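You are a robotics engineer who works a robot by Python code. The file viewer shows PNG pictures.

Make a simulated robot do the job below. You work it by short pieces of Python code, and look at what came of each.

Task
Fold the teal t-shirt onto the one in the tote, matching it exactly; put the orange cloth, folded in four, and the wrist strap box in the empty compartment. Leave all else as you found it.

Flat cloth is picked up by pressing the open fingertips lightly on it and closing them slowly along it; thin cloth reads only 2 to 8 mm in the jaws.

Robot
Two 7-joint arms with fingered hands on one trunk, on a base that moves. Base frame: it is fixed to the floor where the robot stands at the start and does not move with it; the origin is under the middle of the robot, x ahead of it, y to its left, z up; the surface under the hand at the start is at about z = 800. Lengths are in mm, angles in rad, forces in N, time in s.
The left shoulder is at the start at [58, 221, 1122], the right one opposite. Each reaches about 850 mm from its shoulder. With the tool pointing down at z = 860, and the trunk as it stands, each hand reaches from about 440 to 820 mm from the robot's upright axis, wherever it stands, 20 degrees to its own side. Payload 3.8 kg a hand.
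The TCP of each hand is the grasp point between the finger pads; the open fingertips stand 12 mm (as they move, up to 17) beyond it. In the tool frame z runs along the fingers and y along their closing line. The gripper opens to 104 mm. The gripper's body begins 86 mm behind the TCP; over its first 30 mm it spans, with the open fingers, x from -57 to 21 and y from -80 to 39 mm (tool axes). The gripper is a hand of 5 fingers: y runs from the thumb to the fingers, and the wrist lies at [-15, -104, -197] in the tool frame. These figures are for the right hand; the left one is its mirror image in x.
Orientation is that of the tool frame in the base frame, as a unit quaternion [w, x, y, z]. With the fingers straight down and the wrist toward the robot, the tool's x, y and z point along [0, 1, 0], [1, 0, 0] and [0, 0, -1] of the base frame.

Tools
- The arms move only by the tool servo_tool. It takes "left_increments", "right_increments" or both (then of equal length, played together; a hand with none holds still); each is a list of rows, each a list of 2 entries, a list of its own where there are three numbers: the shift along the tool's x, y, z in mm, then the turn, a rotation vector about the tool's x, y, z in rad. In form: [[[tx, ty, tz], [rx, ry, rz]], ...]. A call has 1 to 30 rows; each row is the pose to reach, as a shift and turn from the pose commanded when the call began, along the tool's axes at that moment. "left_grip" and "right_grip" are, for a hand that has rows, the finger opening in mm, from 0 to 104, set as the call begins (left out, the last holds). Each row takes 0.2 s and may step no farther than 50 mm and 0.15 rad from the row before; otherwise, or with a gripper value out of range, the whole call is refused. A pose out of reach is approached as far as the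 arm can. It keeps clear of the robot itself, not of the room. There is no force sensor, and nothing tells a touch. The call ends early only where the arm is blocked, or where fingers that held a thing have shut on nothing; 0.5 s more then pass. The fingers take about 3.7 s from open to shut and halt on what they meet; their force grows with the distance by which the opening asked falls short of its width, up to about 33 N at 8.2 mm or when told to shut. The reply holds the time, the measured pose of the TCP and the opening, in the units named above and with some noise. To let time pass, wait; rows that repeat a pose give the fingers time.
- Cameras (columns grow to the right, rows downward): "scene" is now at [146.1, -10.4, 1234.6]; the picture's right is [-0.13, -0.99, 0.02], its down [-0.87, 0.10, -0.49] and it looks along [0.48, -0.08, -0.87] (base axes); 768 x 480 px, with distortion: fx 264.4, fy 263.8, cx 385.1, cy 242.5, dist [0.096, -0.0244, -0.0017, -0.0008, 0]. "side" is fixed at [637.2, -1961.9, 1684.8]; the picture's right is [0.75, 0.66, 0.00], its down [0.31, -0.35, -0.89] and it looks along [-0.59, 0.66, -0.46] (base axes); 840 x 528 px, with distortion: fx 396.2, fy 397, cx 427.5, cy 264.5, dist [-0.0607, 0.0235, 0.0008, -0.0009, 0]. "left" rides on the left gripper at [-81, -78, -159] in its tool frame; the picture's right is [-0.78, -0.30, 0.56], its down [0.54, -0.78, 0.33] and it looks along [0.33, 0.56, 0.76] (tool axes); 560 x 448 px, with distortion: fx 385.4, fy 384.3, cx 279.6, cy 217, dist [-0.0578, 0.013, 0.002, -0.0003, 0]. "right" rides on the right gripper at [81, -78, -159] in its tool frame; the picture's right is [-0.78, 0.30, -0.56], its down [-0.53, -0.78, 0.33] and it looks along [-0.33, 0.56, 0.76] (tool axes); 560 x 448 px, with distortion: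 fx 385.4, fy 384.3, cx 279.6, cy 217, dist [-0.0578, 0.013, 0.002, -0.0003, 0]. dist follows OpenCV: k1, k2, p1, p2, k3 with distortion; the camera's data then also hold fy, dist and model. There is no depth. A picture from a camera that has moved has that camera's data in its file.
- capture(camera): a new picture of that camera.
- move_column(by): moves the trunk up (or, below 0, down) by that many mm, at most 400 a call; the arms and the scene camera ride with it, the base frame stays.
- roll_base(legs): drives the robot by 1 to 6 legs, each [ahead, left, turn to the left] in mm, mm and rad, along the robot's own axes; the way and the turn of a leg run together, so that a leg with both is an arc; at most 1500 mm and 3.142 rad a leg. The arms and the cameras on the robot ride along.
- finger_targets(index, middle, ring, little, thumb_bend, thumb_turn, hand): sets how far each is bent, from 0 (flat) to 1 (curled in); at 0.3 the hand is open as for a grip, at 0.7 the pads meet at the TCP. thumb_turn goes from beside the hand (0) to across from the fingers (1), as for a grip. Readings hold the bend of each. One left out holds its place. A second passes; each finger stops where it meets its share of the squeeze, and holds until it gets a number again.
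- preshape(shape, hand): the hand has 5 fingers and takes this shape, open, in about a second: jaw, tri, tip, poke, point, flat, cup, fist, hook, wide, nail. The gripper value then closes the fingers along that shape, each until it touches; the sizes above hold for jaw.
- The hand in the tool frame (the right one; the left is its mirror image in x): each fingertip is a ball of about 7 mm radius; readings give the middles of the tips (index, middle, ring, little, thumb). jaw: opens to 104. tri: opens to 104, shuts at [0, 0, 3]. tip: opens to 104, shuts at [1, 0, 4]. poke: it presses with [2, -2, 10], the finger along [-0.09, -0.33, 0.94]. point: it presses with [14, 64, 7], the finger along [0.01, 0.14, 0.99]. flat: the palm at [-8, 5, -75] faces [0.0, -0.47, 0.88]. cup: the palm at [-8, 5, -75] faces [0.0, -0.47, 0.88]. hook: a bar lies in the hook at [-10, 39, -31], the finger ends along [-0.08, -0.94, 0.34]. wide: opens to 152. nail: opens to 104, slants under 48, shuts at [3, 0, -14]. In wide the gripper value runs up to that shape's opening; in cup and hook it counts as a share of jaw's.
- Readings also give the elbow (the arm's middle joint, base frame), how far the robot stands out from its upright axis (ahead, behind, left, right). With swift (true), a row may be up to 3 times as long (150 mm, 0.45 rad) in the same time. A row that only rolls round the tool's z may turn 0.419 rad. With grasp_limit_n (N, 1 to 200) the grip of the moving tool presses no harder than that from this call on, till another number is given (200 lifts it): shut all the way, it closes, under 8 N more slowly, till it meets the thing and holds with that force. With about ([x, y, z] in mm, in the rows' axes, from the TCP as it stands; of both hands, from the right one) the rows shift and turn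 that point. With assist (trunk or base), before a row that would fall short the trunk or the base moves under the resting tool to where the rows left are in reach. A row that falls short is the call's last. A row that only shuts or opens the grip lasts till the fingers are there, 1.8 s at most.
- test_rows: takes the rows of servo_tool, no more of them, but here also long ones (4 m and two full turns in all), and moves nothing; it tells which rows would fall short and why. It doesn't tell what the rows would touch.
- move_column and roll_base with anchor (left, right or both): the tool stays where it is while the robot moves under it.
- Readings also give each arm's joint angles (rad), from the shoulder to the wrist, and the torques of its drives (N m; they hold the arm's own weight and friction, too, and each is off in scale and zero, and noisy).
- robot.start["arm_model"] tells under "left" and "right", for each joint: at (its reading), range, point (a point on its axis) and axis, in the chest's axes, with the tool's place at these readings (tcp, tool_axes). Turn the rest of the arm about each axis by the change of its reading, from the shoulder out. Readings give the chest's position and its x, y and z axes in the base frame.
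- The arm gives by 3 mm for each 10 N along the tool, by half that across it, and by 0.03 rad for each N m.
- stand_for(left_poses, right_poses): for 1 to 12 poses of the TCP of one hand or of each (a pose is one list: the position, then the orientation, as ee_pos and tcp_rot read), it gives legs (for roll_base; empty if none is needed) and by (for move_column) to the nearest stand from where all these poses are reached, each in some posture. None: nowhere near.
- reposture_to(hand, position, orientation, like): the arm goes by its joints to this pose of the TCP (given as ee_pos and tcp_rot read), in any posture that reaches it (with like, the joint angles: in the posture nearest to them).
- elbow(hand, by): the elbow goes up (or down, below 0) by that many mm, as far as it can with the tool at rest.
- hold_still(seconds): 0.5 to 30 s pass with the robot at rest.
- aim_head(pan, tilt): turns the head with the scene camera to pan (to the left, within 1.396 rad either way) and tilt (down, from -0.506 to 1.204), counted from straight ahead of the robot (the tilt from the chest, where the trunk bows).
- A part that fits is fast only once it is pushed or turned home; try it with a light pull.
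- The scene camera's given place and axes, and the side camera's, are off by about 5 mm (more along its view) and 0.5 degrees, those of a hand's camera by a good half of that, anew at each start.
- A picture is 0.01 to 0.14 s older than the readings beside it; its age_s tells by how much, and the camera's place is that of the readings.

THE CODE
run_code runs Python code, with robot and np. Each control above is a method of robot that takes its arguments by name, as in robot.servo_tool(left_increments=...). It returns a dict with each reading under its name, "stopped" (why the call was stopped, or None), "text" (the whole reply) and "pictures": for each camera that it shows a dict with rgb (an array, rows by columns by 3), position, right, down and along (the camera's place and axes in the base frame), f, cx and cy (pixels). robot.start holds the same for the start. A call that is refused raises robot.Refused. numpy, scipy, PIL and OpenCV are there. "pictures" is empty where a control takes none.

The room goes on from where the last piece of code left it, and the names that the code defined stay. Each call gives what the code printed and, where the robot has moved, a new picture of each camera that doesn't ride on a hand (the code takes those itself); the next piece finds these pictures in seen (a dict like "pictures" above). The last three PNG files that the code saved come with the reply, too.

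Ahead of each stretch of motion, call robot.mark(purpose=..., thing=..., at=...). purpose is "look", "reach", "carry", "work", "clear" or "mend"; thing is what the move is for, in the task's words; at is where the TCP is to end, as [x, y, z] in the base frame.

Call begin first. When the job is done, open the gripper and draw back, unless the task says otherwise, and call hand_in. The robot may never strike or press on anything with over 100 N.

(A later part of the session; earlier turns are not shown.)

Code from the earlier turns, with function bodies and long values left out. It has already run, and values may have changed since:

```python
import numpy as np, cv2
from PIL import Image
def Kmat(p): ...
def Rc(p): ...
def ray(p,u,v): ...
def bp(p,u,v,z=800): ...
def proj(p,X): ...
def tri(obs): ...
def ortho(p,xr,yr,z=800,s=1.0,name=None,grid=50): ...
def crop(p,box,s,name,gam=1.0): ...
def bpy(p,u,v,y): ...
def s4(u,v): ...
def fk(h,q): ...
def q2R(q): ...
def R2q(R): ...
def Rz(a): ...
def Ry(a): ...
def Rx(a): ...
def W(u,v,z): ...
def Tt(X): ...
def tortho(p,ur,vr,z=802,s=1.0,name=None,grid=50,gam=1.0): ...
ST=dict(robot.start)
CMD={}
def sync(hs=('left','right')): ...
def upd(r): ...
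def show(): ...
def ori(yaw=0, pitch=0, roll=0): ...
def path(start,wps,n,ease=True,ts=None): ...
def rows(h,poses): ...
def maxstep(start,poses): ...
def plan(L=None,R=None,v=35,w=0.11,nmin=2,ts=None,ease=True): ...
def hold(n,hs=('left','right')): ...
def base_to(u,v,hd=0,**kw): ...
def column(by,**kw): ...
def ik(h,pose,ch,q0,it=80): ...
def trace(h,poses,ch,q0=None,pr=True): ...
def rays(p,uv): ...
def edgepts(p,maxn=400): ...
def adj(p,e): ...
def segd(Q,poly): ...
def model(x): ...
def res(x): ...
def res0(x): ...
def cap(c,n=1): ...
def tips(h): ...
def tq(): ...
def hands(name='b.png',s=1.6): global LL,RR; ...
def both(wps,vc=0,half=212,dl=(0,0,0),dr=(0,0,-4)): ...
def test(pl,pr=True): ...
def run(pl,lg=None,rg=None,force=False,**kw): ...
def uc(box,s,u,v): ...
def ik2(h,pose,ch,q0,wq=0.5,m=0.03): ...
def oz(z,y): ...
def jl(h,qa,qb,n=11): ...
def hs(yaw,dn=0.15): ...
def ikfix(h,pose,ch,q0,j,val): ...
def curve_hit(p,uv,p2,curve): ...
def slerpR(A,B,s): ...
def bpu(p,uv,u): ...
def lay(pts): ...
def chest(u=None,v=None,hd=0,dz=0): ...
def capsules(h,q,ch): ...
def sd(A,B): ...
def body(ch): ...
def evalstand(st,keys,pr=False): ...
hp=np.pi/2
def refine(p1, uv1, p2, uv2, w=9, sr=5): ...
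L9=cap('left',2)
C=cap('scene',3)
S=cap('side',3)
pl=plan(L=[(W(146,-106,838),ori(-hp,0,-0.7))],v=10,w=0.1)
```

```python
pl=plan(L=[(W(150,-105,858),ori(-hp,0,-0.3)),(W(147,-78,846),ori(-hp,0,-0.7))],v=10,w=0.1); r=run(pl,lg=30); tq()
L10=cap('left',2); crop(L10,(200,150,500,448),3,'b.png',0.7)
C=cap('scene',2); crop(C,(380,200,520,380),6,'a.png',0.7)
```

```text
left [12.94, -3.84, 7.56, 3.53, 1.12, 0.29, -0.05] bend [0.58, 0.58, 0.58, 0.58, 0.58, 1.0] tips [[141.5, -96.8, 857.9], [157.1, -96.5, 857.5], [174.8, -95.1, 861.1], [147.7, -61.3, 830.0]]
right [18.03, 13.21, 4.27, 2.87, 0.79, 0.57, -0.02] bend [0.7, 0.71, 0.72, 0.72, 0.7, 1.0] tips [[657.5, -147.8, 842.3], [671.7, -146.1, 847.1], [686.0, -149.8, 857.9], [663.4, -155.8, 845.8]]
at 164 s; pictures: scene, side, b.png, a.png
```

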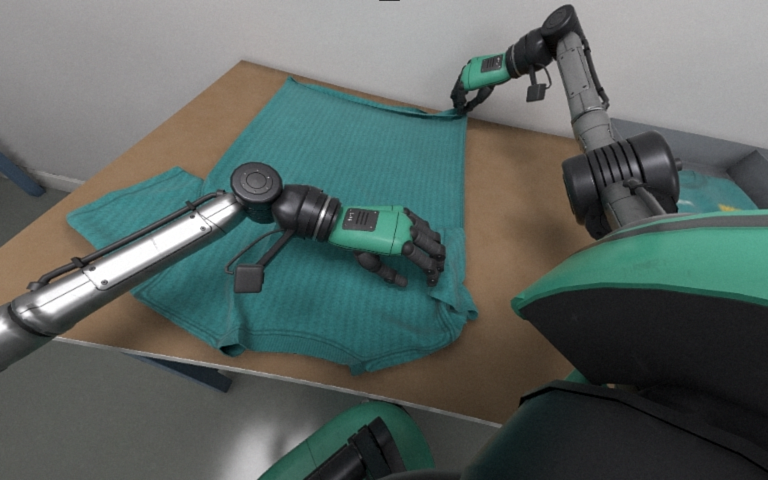

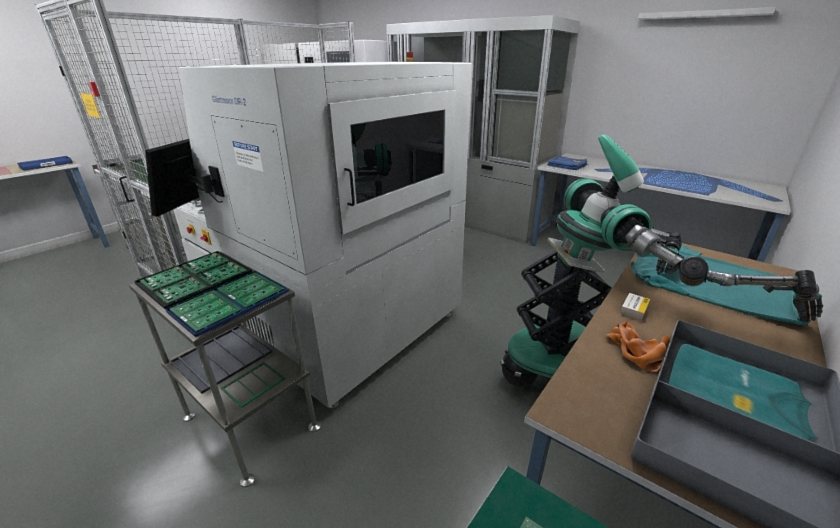

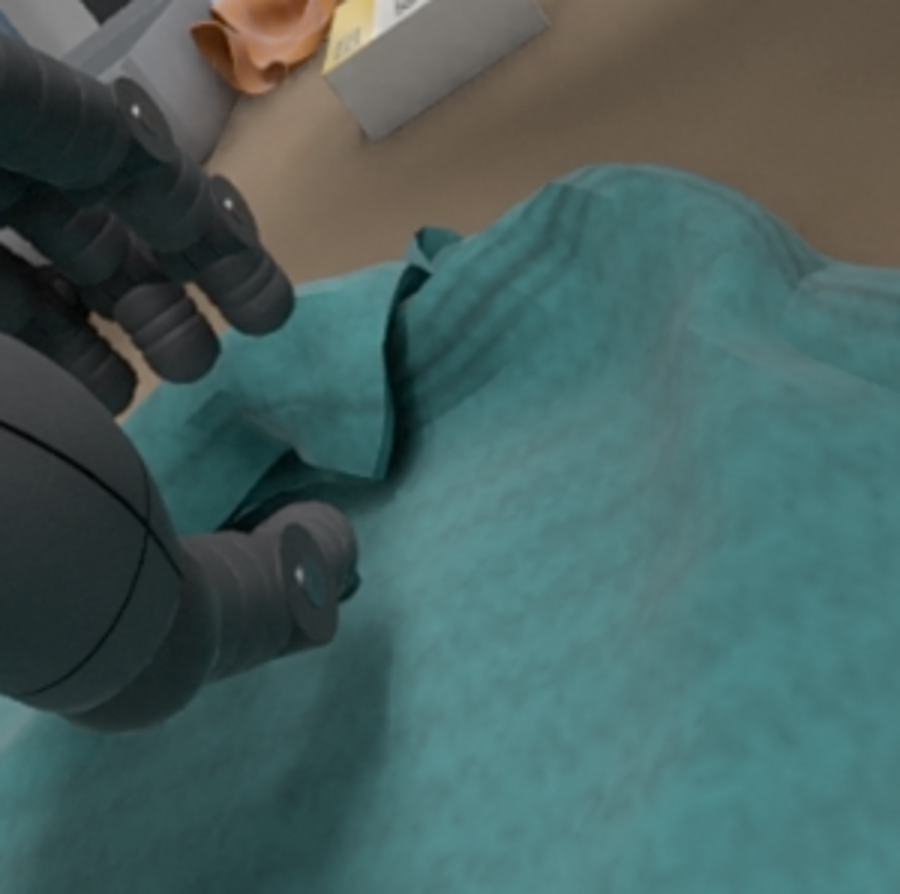

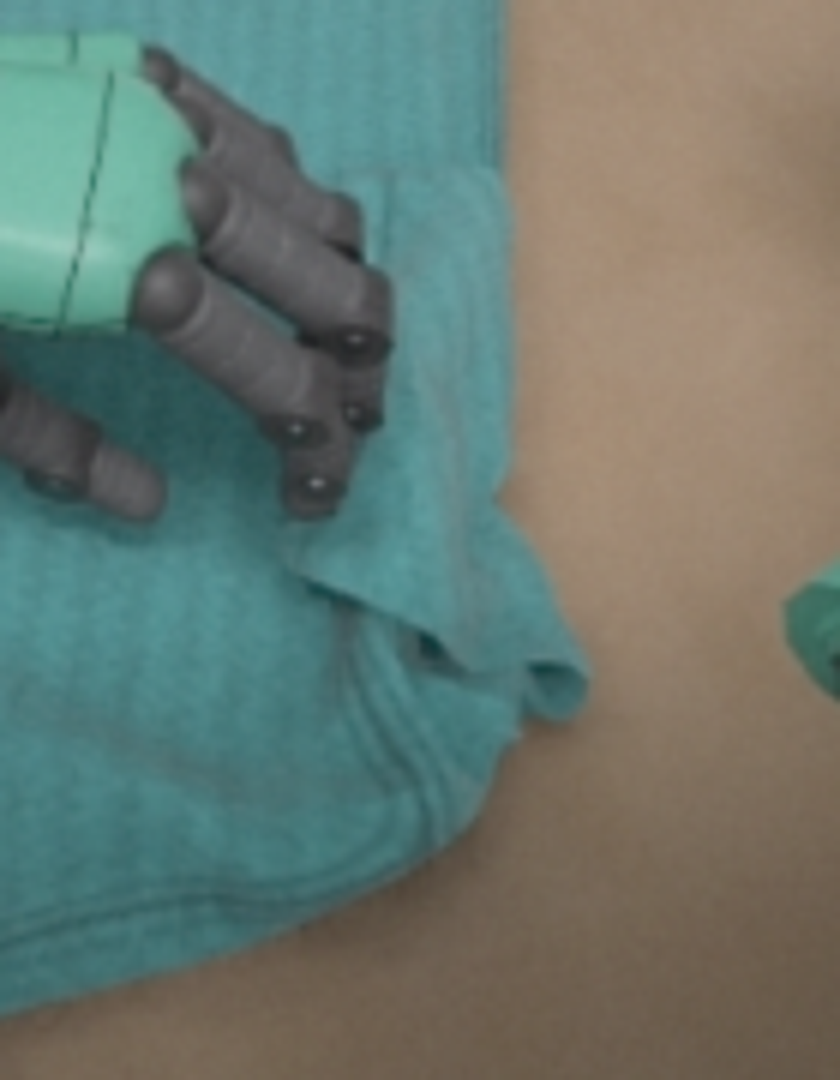

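```python
for nm,a,b in[('tip',(470,590),(380,477)),('top seam at band',(492,520),(385,420)),('ridge end',(462,285),(403,265)),('loop',(405,153),(430,228)),('cuff',(372,562),(303,460)),('armhole',(620,370),(520,340))]:
    u1=uc((200,150),3,*a);u2=uc((200,150),3,*b); X,rs=tri([(L9,*u1),(L10,*u2)]); print(nm,Tt(X).round(),np.round(rs,1))
for uv in[(295,450),(230,515),(330,510)]:
    print(uv,[Tt(bp(L10,*uc((200,150),3,*uv),z)).round().tolist() for z in(812,820,828)])
```

```text
tip [149. -98. 811.] [1.7 1.7]
top seam at band [ 141. -105.  817.] [0.8 0.8]
ridge end [ 127. -139.  829.] [2.6 2.6]
loop [ 127. -174.  820.] [1.7 1.7]
cuff [ 163. -108.  817.] [0.6 0.6]
armhole [ 113. -119.  811.] [2. 2.]
(295, 450) [[170.0, -124.0, 812.0], [162.0, -108.0, 820.0], [154.0, -92.0, 828.0]]
(230, 515) [[186.0, -113.0, 812.0], [177.0, -98.0, 820.0], [168.0, -82.0, 828.0]]
(330, 510) [[159.0, -95.0, 812.0], [152.0, -81.0, 820.0], [145.0, -67.0, 828.0]]
at 164 s; pictures: none, as the robot has not moved
```

```python
Rg=ori(-hp,0,-0.55)
pl=plan(L=[(W(160,-92,832),Rg),(W(161,-120,829),Rg)],v=8,w=0.1); r=run(pl,lg=34); tq()
L10=cap('left',1); crop(L10,(200,150,500,448),2.5,'a.png',0.7)
r=run(hold(7,['left']),lg=0,grasp_limit_n=16); tq()
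L10=cap('left',1); crop(L10,(200,150,500,448),2.5,'b.png',0.7)
pl=plan(L=[(W(163,-115,850),Rg),(W(167,-98,885),ori(-hp,0,-0.35))],v=12); r=run(pl); tq()
L9=cap('left',1); crop(L9,(100,50,560,448),2,'c.png',0.7)
```

```text
left [12.79, -2.65, 7.82, 3.39, 0.99, 0.6, 0.01] bend [0.57, 0.57, 0.57, 0.57, 0.57, 1.0] tips [[154.3, -143.5, 838.8], [171.7, -142.3, 838.2], [188.5, -140.7, 841.8], [160.8, -101.0, 813.9]]
right [18.82, 13.6, 4.51, 2.67, 0.79, 0.46, -0.02] bend [0.7, 0.71, 0.72, 0.72, 0.7, 1.0] tips [[657.5, -147.8, 842.0], [671.7, -146.1, 846.8], [686.0, -149.8, 857.6], [663.4, -155.8, 845.5]]
left [12.53, -2.87, 7.79, 3.1, 0.94, 0.47, 0.03] bend [0.68, 0.73, 0.71, 0.72, 0.7, 1.0] tips [[153.4, -126.9, 828.2], [171.5, -119.2, 825.9], [188.9, -120.6, 829.3], [161.0, -117.7, 824.0]]
right [18.14, 12.92, 4.55, 2.51, 0.79, 0.56, -0.03] bend [0.7, 0.71, 0.72, 0.72, 0.7, 1.0] tips [[657.5, -147.8, 842.2], [671.7, -146.1, 847.0], [686.0, -149.8, 857.8], [663.4, -155.8, 845.7]]
left [13.64, -0.99, 8.09, 1.29, 0.67, 0.66, -0.08] bend [0.68, 0.73, 0.71, 0.72, 0.7, 1.0] tips [[160.3, -104.7, 882.3], [178.4, -96.6, 881.7], [195.8, -98.6, 884.8], [167.9, -94.7, 880.1]]
right [18.15, 13.12, 4.18, 2.62, 0.8, 0.51, -0.05] bend [0.7, 0.71, 0.72, 0.72, 0.7, 1.0] tips [[657.5, -147.8, 842.2], [671.7, -146.1, 847.0], [686.0, -149.8, 857.8], [663.4, -155.8, 845.7]]
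at 174 s; pictures: scene, side, a.png, b.png, c.png
```

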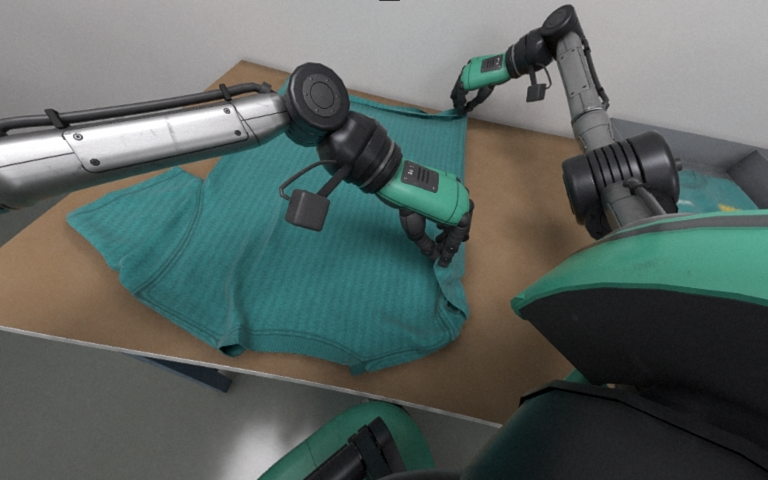

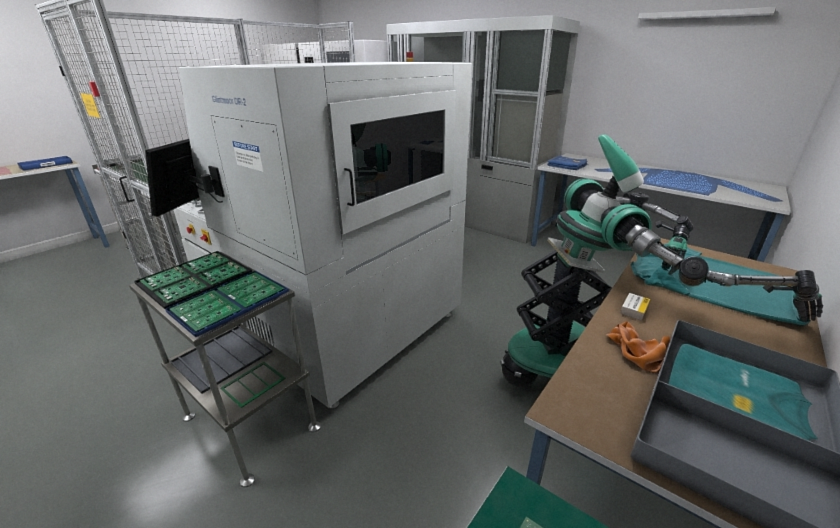

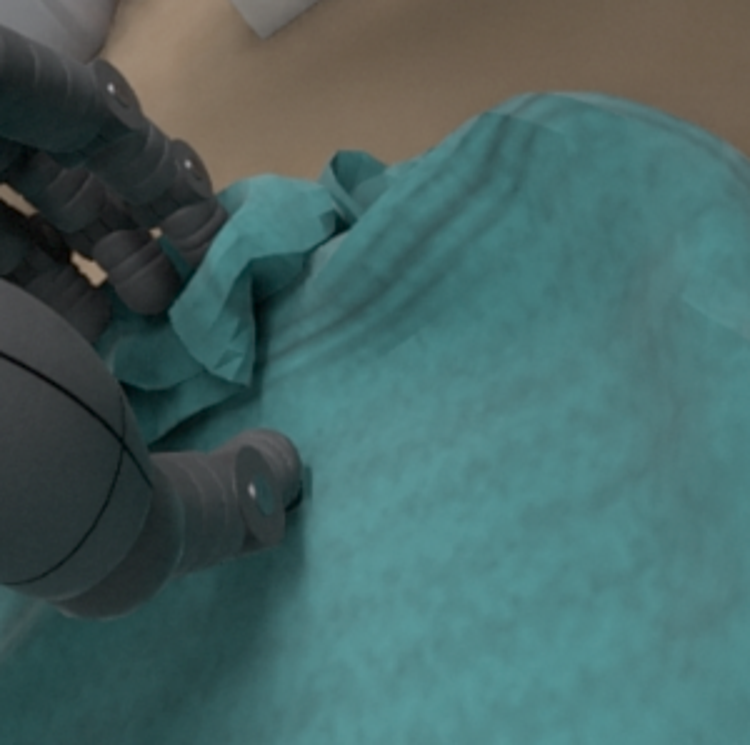

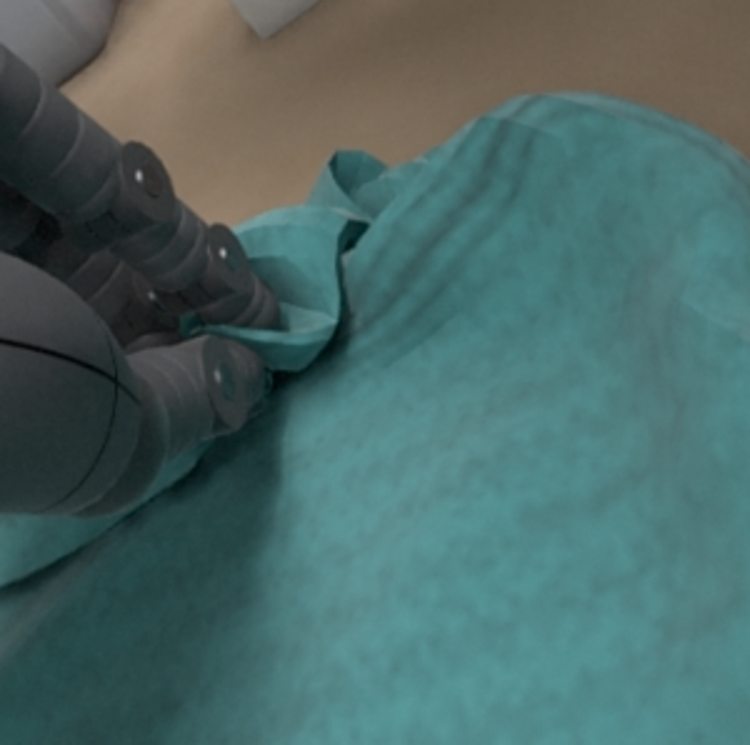

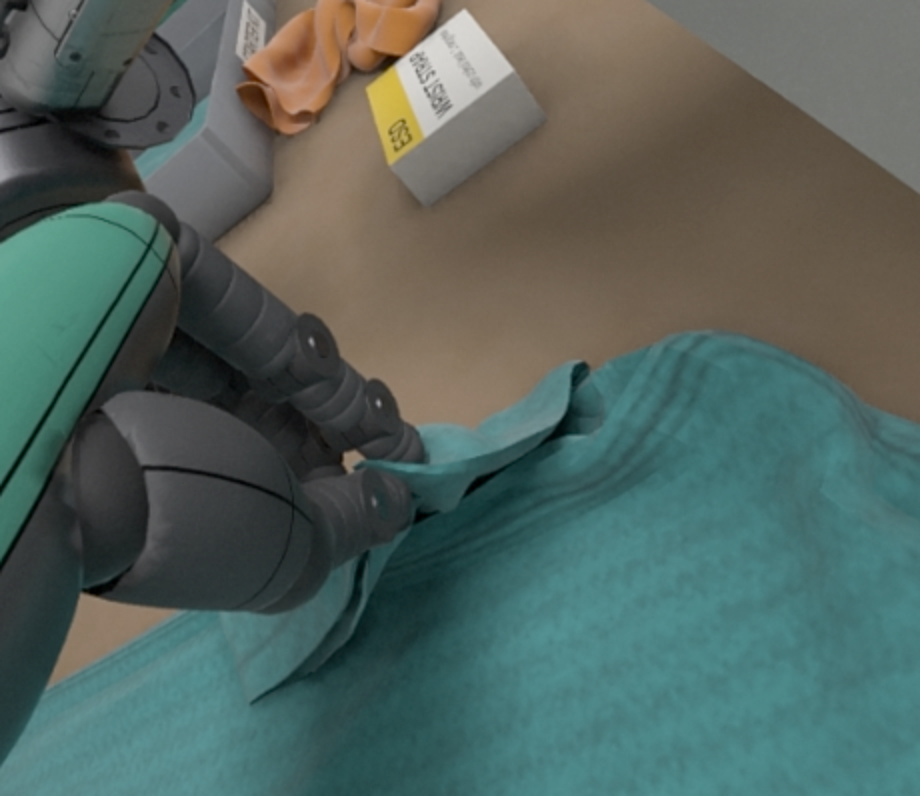

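```python
robot.mark(purpose='work',thing='teal t-shirt (fold right side in)',at=W(658,28,828).tolist())
Lw=[(171,-90,955,-0.2),(174,-55,998,-0.2),(177,10,952,-0.3),(180,75,890,-0.4),(181,122,842,-0.45)]
Rw=[(657,-112,868),(655,-58,895),(655,-20,872),(656,4,850),(657,22,832)]
pl=plan(L=[(W(u,v,z),ori(-hp,0,ro)) for u,v,z,ro in Lw],R=[(W(*p),ori(hp,0.45)) for p in Rw],v=18,ts=[0,1,1.9,2.9,3.9,4.8])
r=run(pl); show(); print(Tt(ST['left_elbow']))
C=cap('scene',2); tortho(C,(-50,750),(-300,520),808,1.4,'a.png'); hands('b.png',1.5)
```

```text
left T [180.8 121.1 841.4] err [-0.2 -0.9 -0.6] rot err 0.001 open 0.0 q [ 1.6   0.24 -1.43  1.24  2.41 -1.38 -1.46]
right T [657.1  22.1 833.7] err [0.1 0.1 1.7] rot err 0.007 open 0.0 q [ 1.35  0.76 -0.38  0.75  1.17 -1.17 -1.34]
base [-215.9 -100.5] 0.761 t 181.2 trunk [-135.0, 322.0]
[-131.08197434  343.23916735  978.9       ]
at 181 s; pictures: scene, side, a.png, b.png
```

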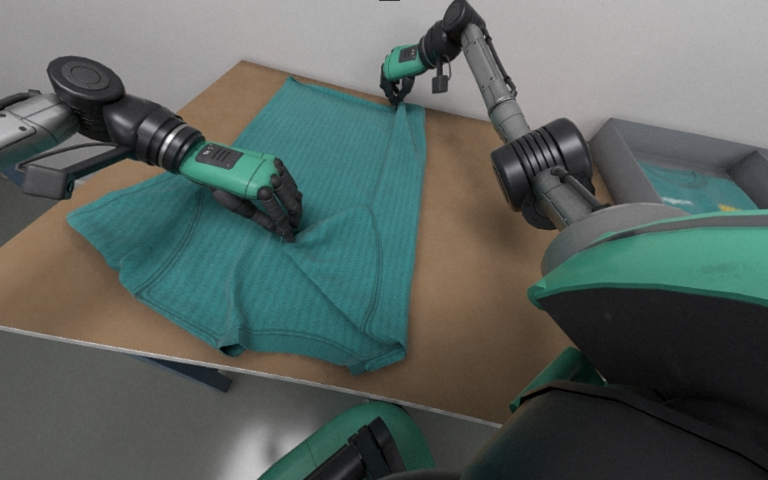

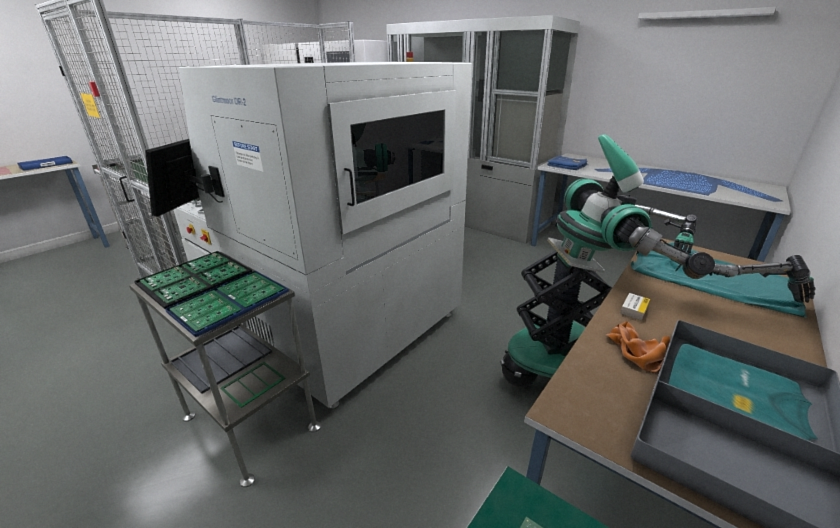

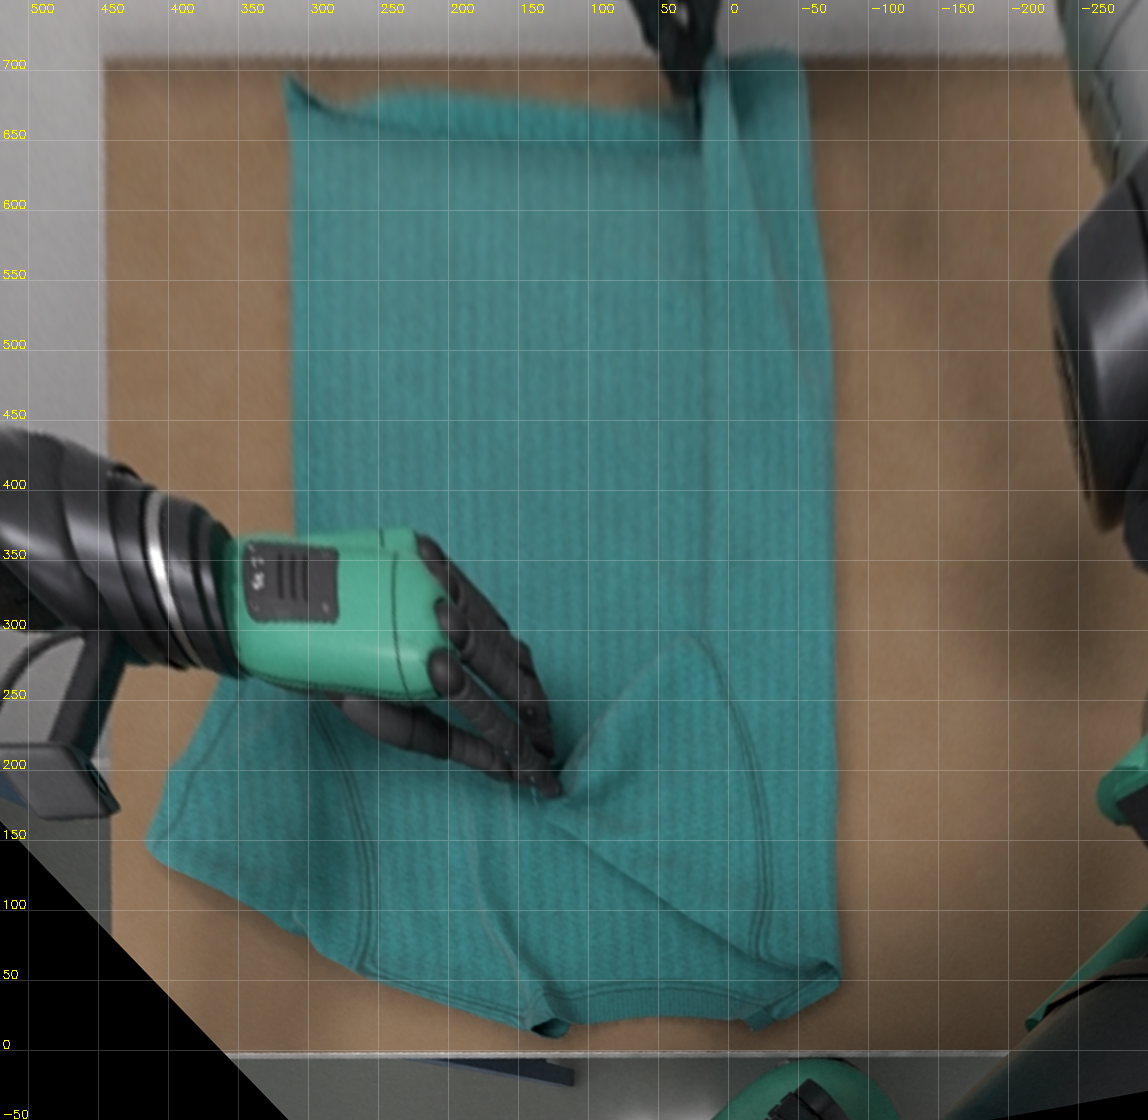

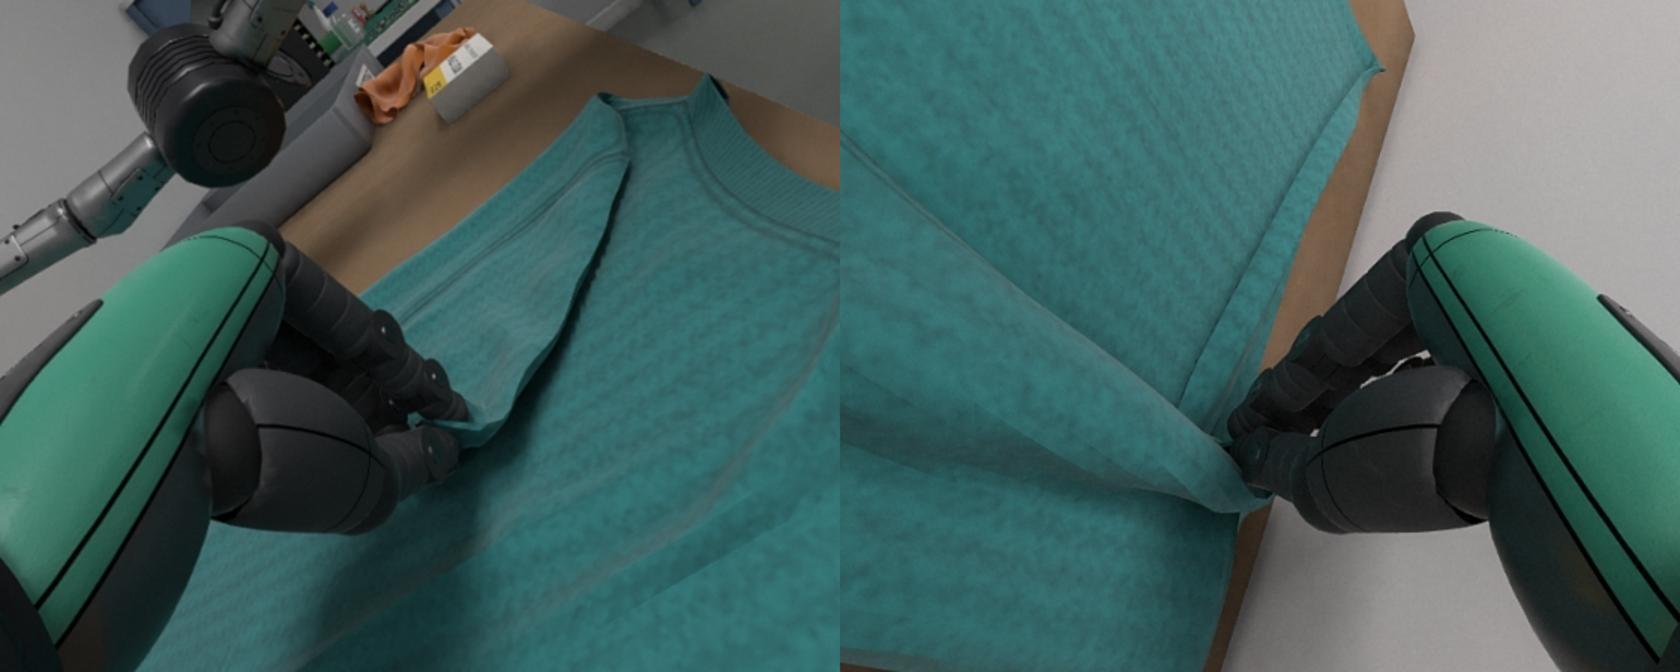

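```python
pl=plan(L=[(W(182,133,840),ori(-hp,0,-0.45))],R=[(W(657,22,834),ori(hp,0.45))],v=5); r=run(pl)
robot.mark(purpose='clear',thing='teal t-shirt',at=W(630,60,900).tolist())
pl=plan(L=[(W(182,137,845),ori(-hp,0,-0.45))],R=[(W(657,36,838),ori(hp,0.45))],v=5,nmin=6,ease=False); r=run(pl,lg=28,rg=30)
pl=plan(L=[(W(182,175,862),ori(-hp,0,-0.4)),(W(175,250,925),ori(-hp,0,-0.15))],R=[(W(652,44,870),ori(hp,0.45)),(W(610,70,925),ori(hp,0.35))],v=22); r=run(pl); show()
C=cap('scene',2); tortho(C,(-50,750),(-300,520),808,1.4,'a.png'); hands('b.png',1.5)
```

```text
left T [175.7 249.5 925.3] err [ 0.7 -0.5  0.3] rot err 0.004 open 28.9 q [ 1.87  0.28 -1.42  1.04  2.31 -1.68 -1.46]
right T [609.8  69.2 925.6] err [-0.2 -0.8  0.6] rot err 0.005 open 31.4 q [ 1.5   0.72 -0.43  0.88  1.09 -1.39 -1.07]
base [-215.9 -100.5] 0.761 t 186.6 trunk [-135.0, 322.0]
at 187 s; pictures: scene, side, a.png, b.png
```

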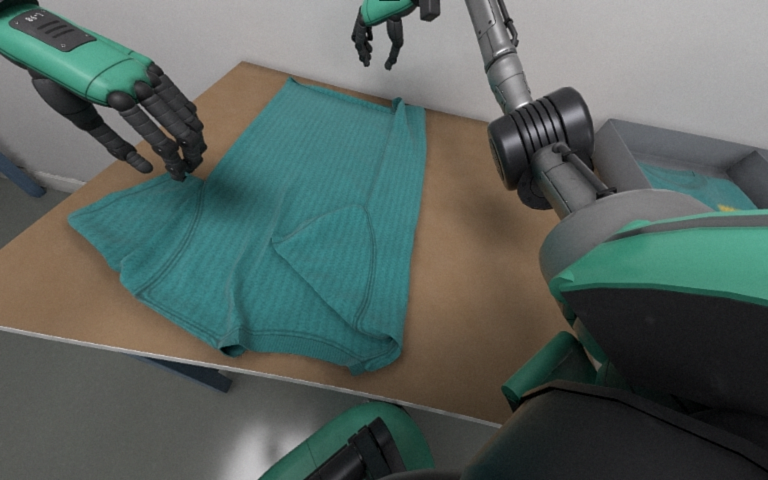

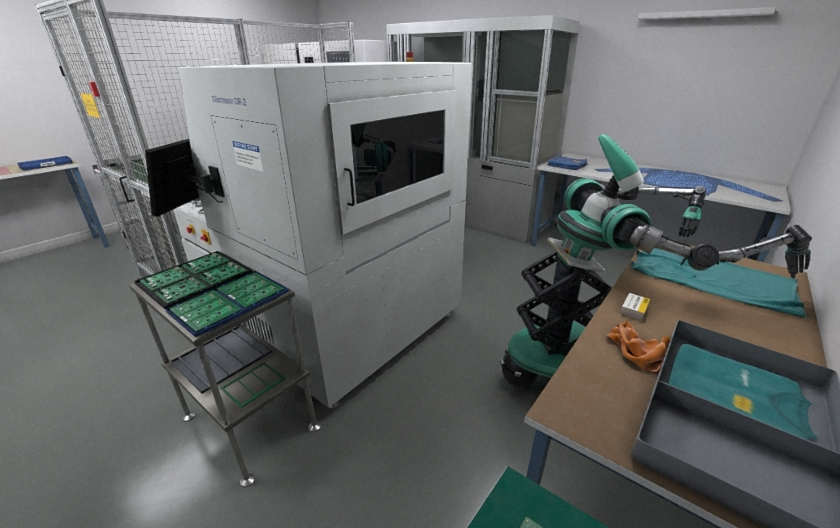

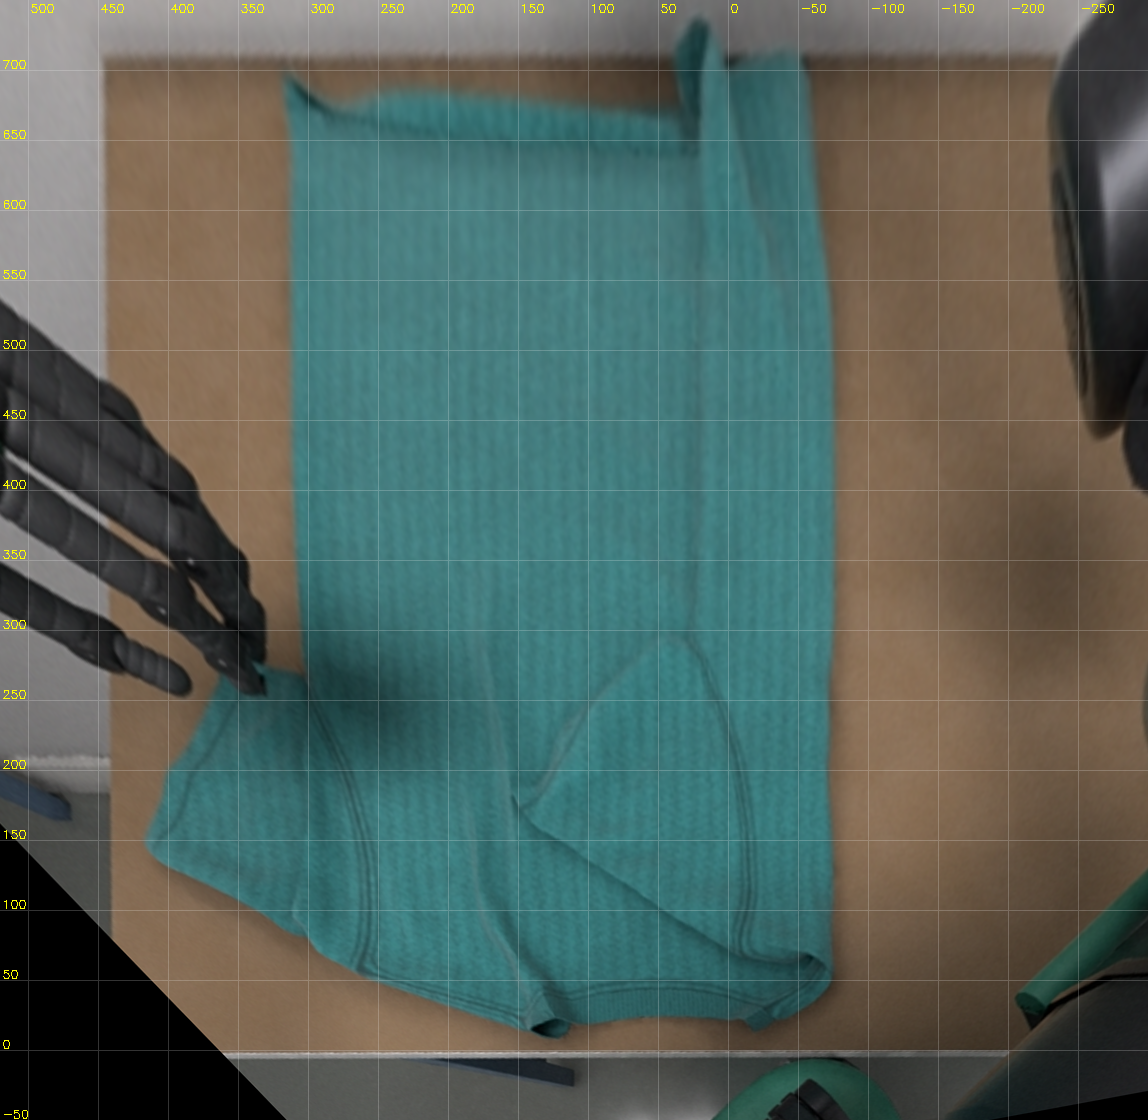

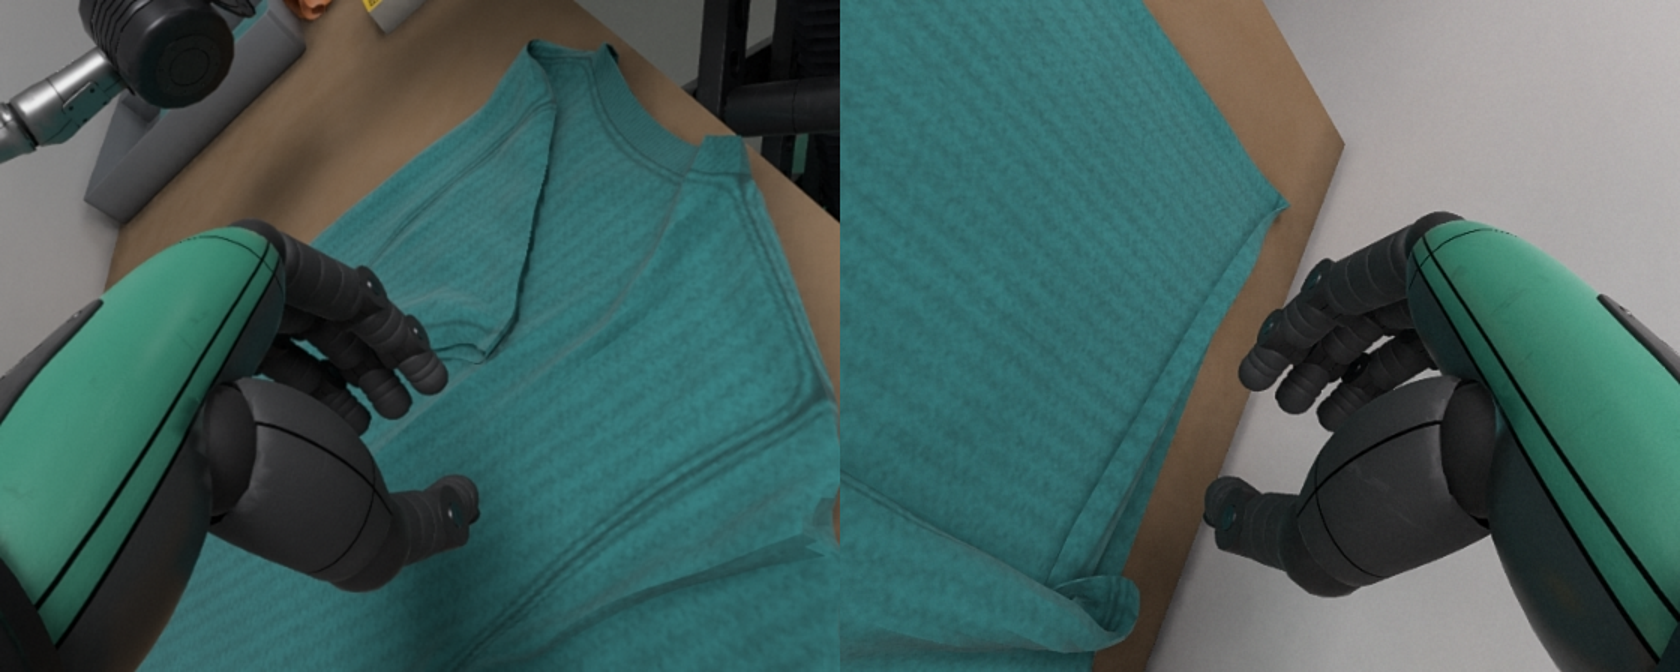

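```python
keys2=[{'left':(W(159,370,816),ori(-1.9)),'right':(W(625,283,814),ori(hp,0.4))},
      {'left':(W(168,200,985),ori(-1.7)),'right':(W(630,205,875),ori(hp,0.45,0.2))},
      {'left':(W(178,30,838),ori(-hp,0,0.2)),'right':(W(630,130,832),ori(hp,0.4,0.5))}]
res_=[]
for u in(-205,):
  for dz in(-70,):
    for hd in(0.55,0.65,0.75,0.85):
      for v in(20,60,100,140):
        res_.append((round(evalstand((u,v,hd,dz),keys2)),u,v,hd,dz))
res_.sort(reverse=True); print(res_[:8]); evalstand(res_[0][1:],keys2,True)
```

```text
[(13, -205, 100, 0.55, -70), (8, -205, 60, 0.65, -70), (6, -205, 20, 0.75, -70), (-5, -205, 140, 0.55, -70), (-5, -205, 100, 0.65, -70), (-5, -205, 60, 0.75, -70), (-5, -205, 20, 0.65, -70), (-7, -205, 60, 0.55, -70)]
[('left', [1.25, 0.41, -0.85, 1.62, 1.68, -1.89, -1.31], 0, 227, 42), ('right', [1.6, 0.34, -0.66, 0.46, 1.16, -1.06, -1.29], 0, 233, 134)] 266
[('left', [1.56, 0.02, -0.83, 1.65, 1.73, -1.81, -0.62], 0, 66, 117), ('right', [1.4, 0.66, -0.52, 0.92, 1.36, -1.11, -1.24], 0, 259, 100)] 190
[('left', [1.47, -0.34, -1.26, 1.47, 1.32, -1.54, -0.42], 0, 79, 90), ('right', [1.13, 0.7, -0.13, 0.87, 1.63, -1.16, -1.55], 0, 259, 54)] 19
at 187 s; pictures: none, as the robot has not moved
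```

```python
robot.mark(purpose='reach',thing='teal t-shirt (left sleeve and side edge)',at=W(159,370,817).tolist())
r=base_to(-205,85,0.6); show()
pl=plan(L=[(W(159,370,865),ori(-1.9))],R=[(W(622,240,895),ori(hp,0.38)),(W(620,283,860),ori(hp,0.38))],v=28); r=run(pl,lg=48,rg=42); show(); print(Tt(ST['left_elbow']),Tt(ST['right_elbow']))
L11=cap('left',2);R11=cap('right',2)
a=tortho(L11,(50,300),(250,460),808,3,gam=0.7);b=tortho(R11,(480,730),(150,400),806,3,gam=0.7); Image.fromarray(np.hstack([a,b])).save('a.png')
C=cap('scene',2); tortho(C,(-50,750),(-300,520),808,1.2,'b.png')
```

```text
left T [239.  369.2 924.7] err [0. 0. 0.] rot err 0.0 open 28.9 q [ 1.86  0.28 -1.42  1.04  2.31 -1.68 -1.46]
right T [640.1 122.2 925.9] err [0. 0. 0.] rot err 0.0 open 31.4 q [ 1.5   0.72 -0.43  0.88  1.09 -1.39 -1.08]
base [-204.5   80.8] 0.607 t 188.8 trunk [-135.0, 321.0]
left T [158.2 369.4 865.2] err [-0.8 -0.6  0.2] rot err 0.002 open 47.7 q [ 1.81  0.52 -1.48  1.54  2.18 -1.58 -1.46]
right T [619.9 282.2 860.9] err [-0.1 -0.8  0.9] rot err 0.006 open 42.2 q [ 1.58  0.38 -0.52  0.57  1.02 -1.18 -1.19]
base [-204.5   80.5] 0.607 t 191.1 trunk [-135.0, 321.0]
[-106.61829664  565.1187033  1039.1       ] [272.18802348  26.37593366 999.        ]
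at 191 s; pictures: scene, side, a.png, b.png
```

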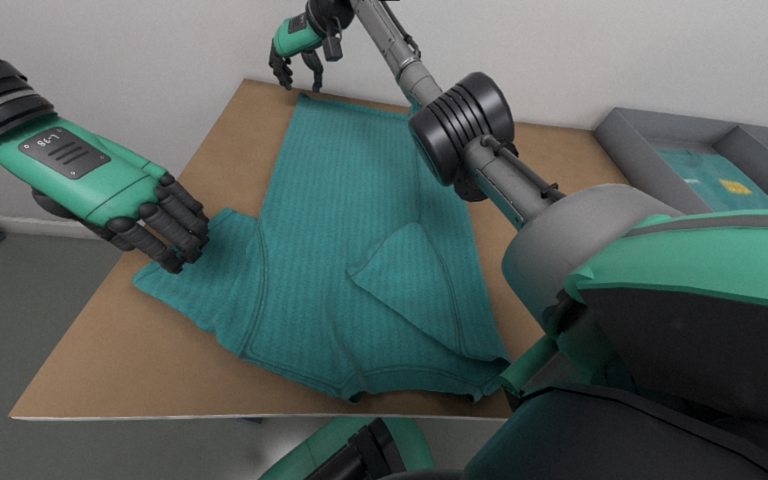

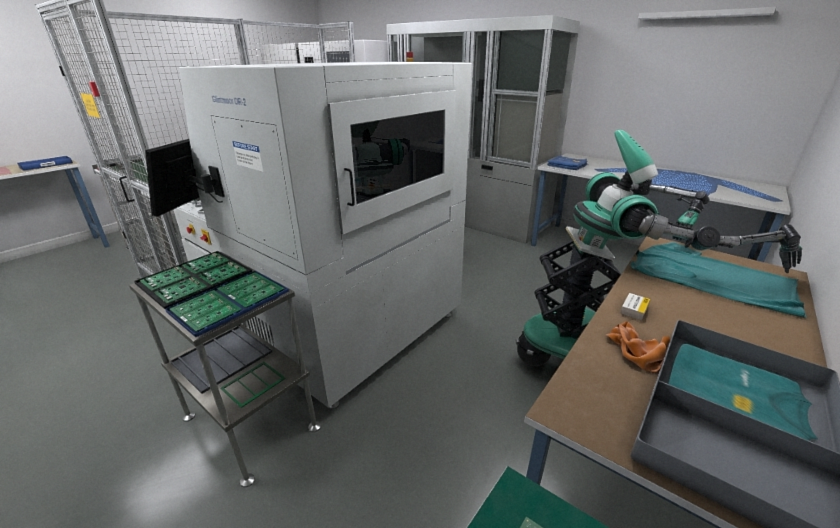

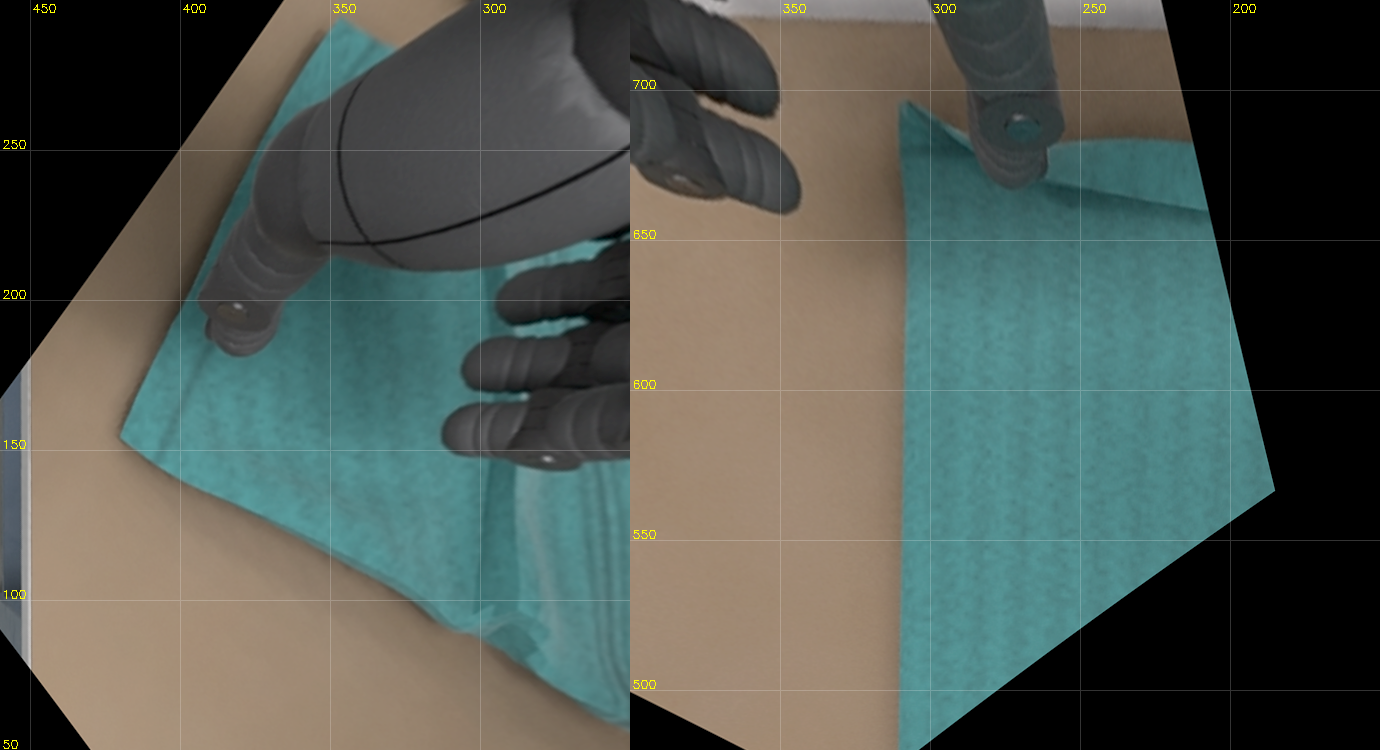

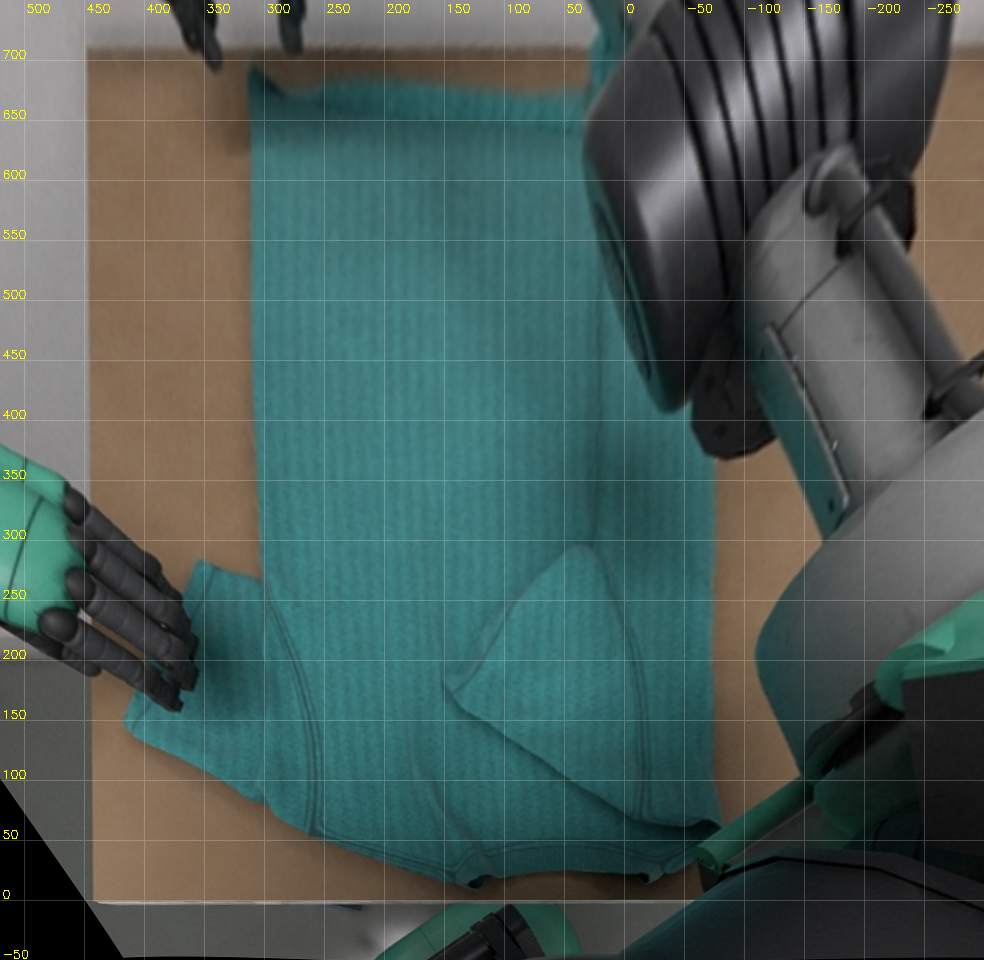

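```python
def zerr(h): return ST[h+'_ee_pos'][2]-CMD[h][0][2]
pl=plan(L=[(W(160,372,814.5),ori(-2.0))],R=[(W(628,276,814),ori(hp,0.33,0.055))],v=12); r=run(pl); show(); tq()
def near(name='b.png'):
    global LL,RR
    LL=cap('left');RR=cap('right')
    a=LL['rgb'][130:448,190:520];b=RR['rgb'][130:448,40:370]; im=(255*(np.hstack([a,b])/255.)**0.7).astype(np.uint8)
    Image.fromarray(im).resize((1650,795),Image.BICUBIC).save(name)
near()
```

```text
left T [159.4 370.3 816.4] err [-0.6 -1.7  1.9] rot err 0.004 open 48.1 q [ 1.74  0.48 -1.53  1.48  2.13 -1.58 -1.61]
right T [625.7 275.2 815.7] err [-2.3 -0.8  1.7] rot err 0.01 open 42.2 q [ 1.66  0.31 -0.46  0.23  1.09 -1.08 -1.42]
base [-204.5   80.5] 0.607 t 192.8 trunk [-135.0, 321.0]
left [14.31, 0.56, 6.32, 1.4, 0.57, -0.2, 0.05] bend [0.51, 0.52, 0.52, 0.52, 0.51, 1.0] tips [[140.4, 344.5, 812.3], [156.6, 338.4, 811.7], [170.7, 330.9, 815.9], [173.6, 400.2, 813.6]]
right [25.15, 1.86, 0.74, 2.29, 0.42, 0.27, -0.03] bend [0.54, 0.54, 0.54, 0.54, 0.53, 1.0] tips [[621.1, 303.5, 811.4], [637.6, 302.7, 816.7], [651.3, 304.0, 826.2], [626.8, 245.9, 812.4]]
at 193 s; pictures: scene, side, b.png
```

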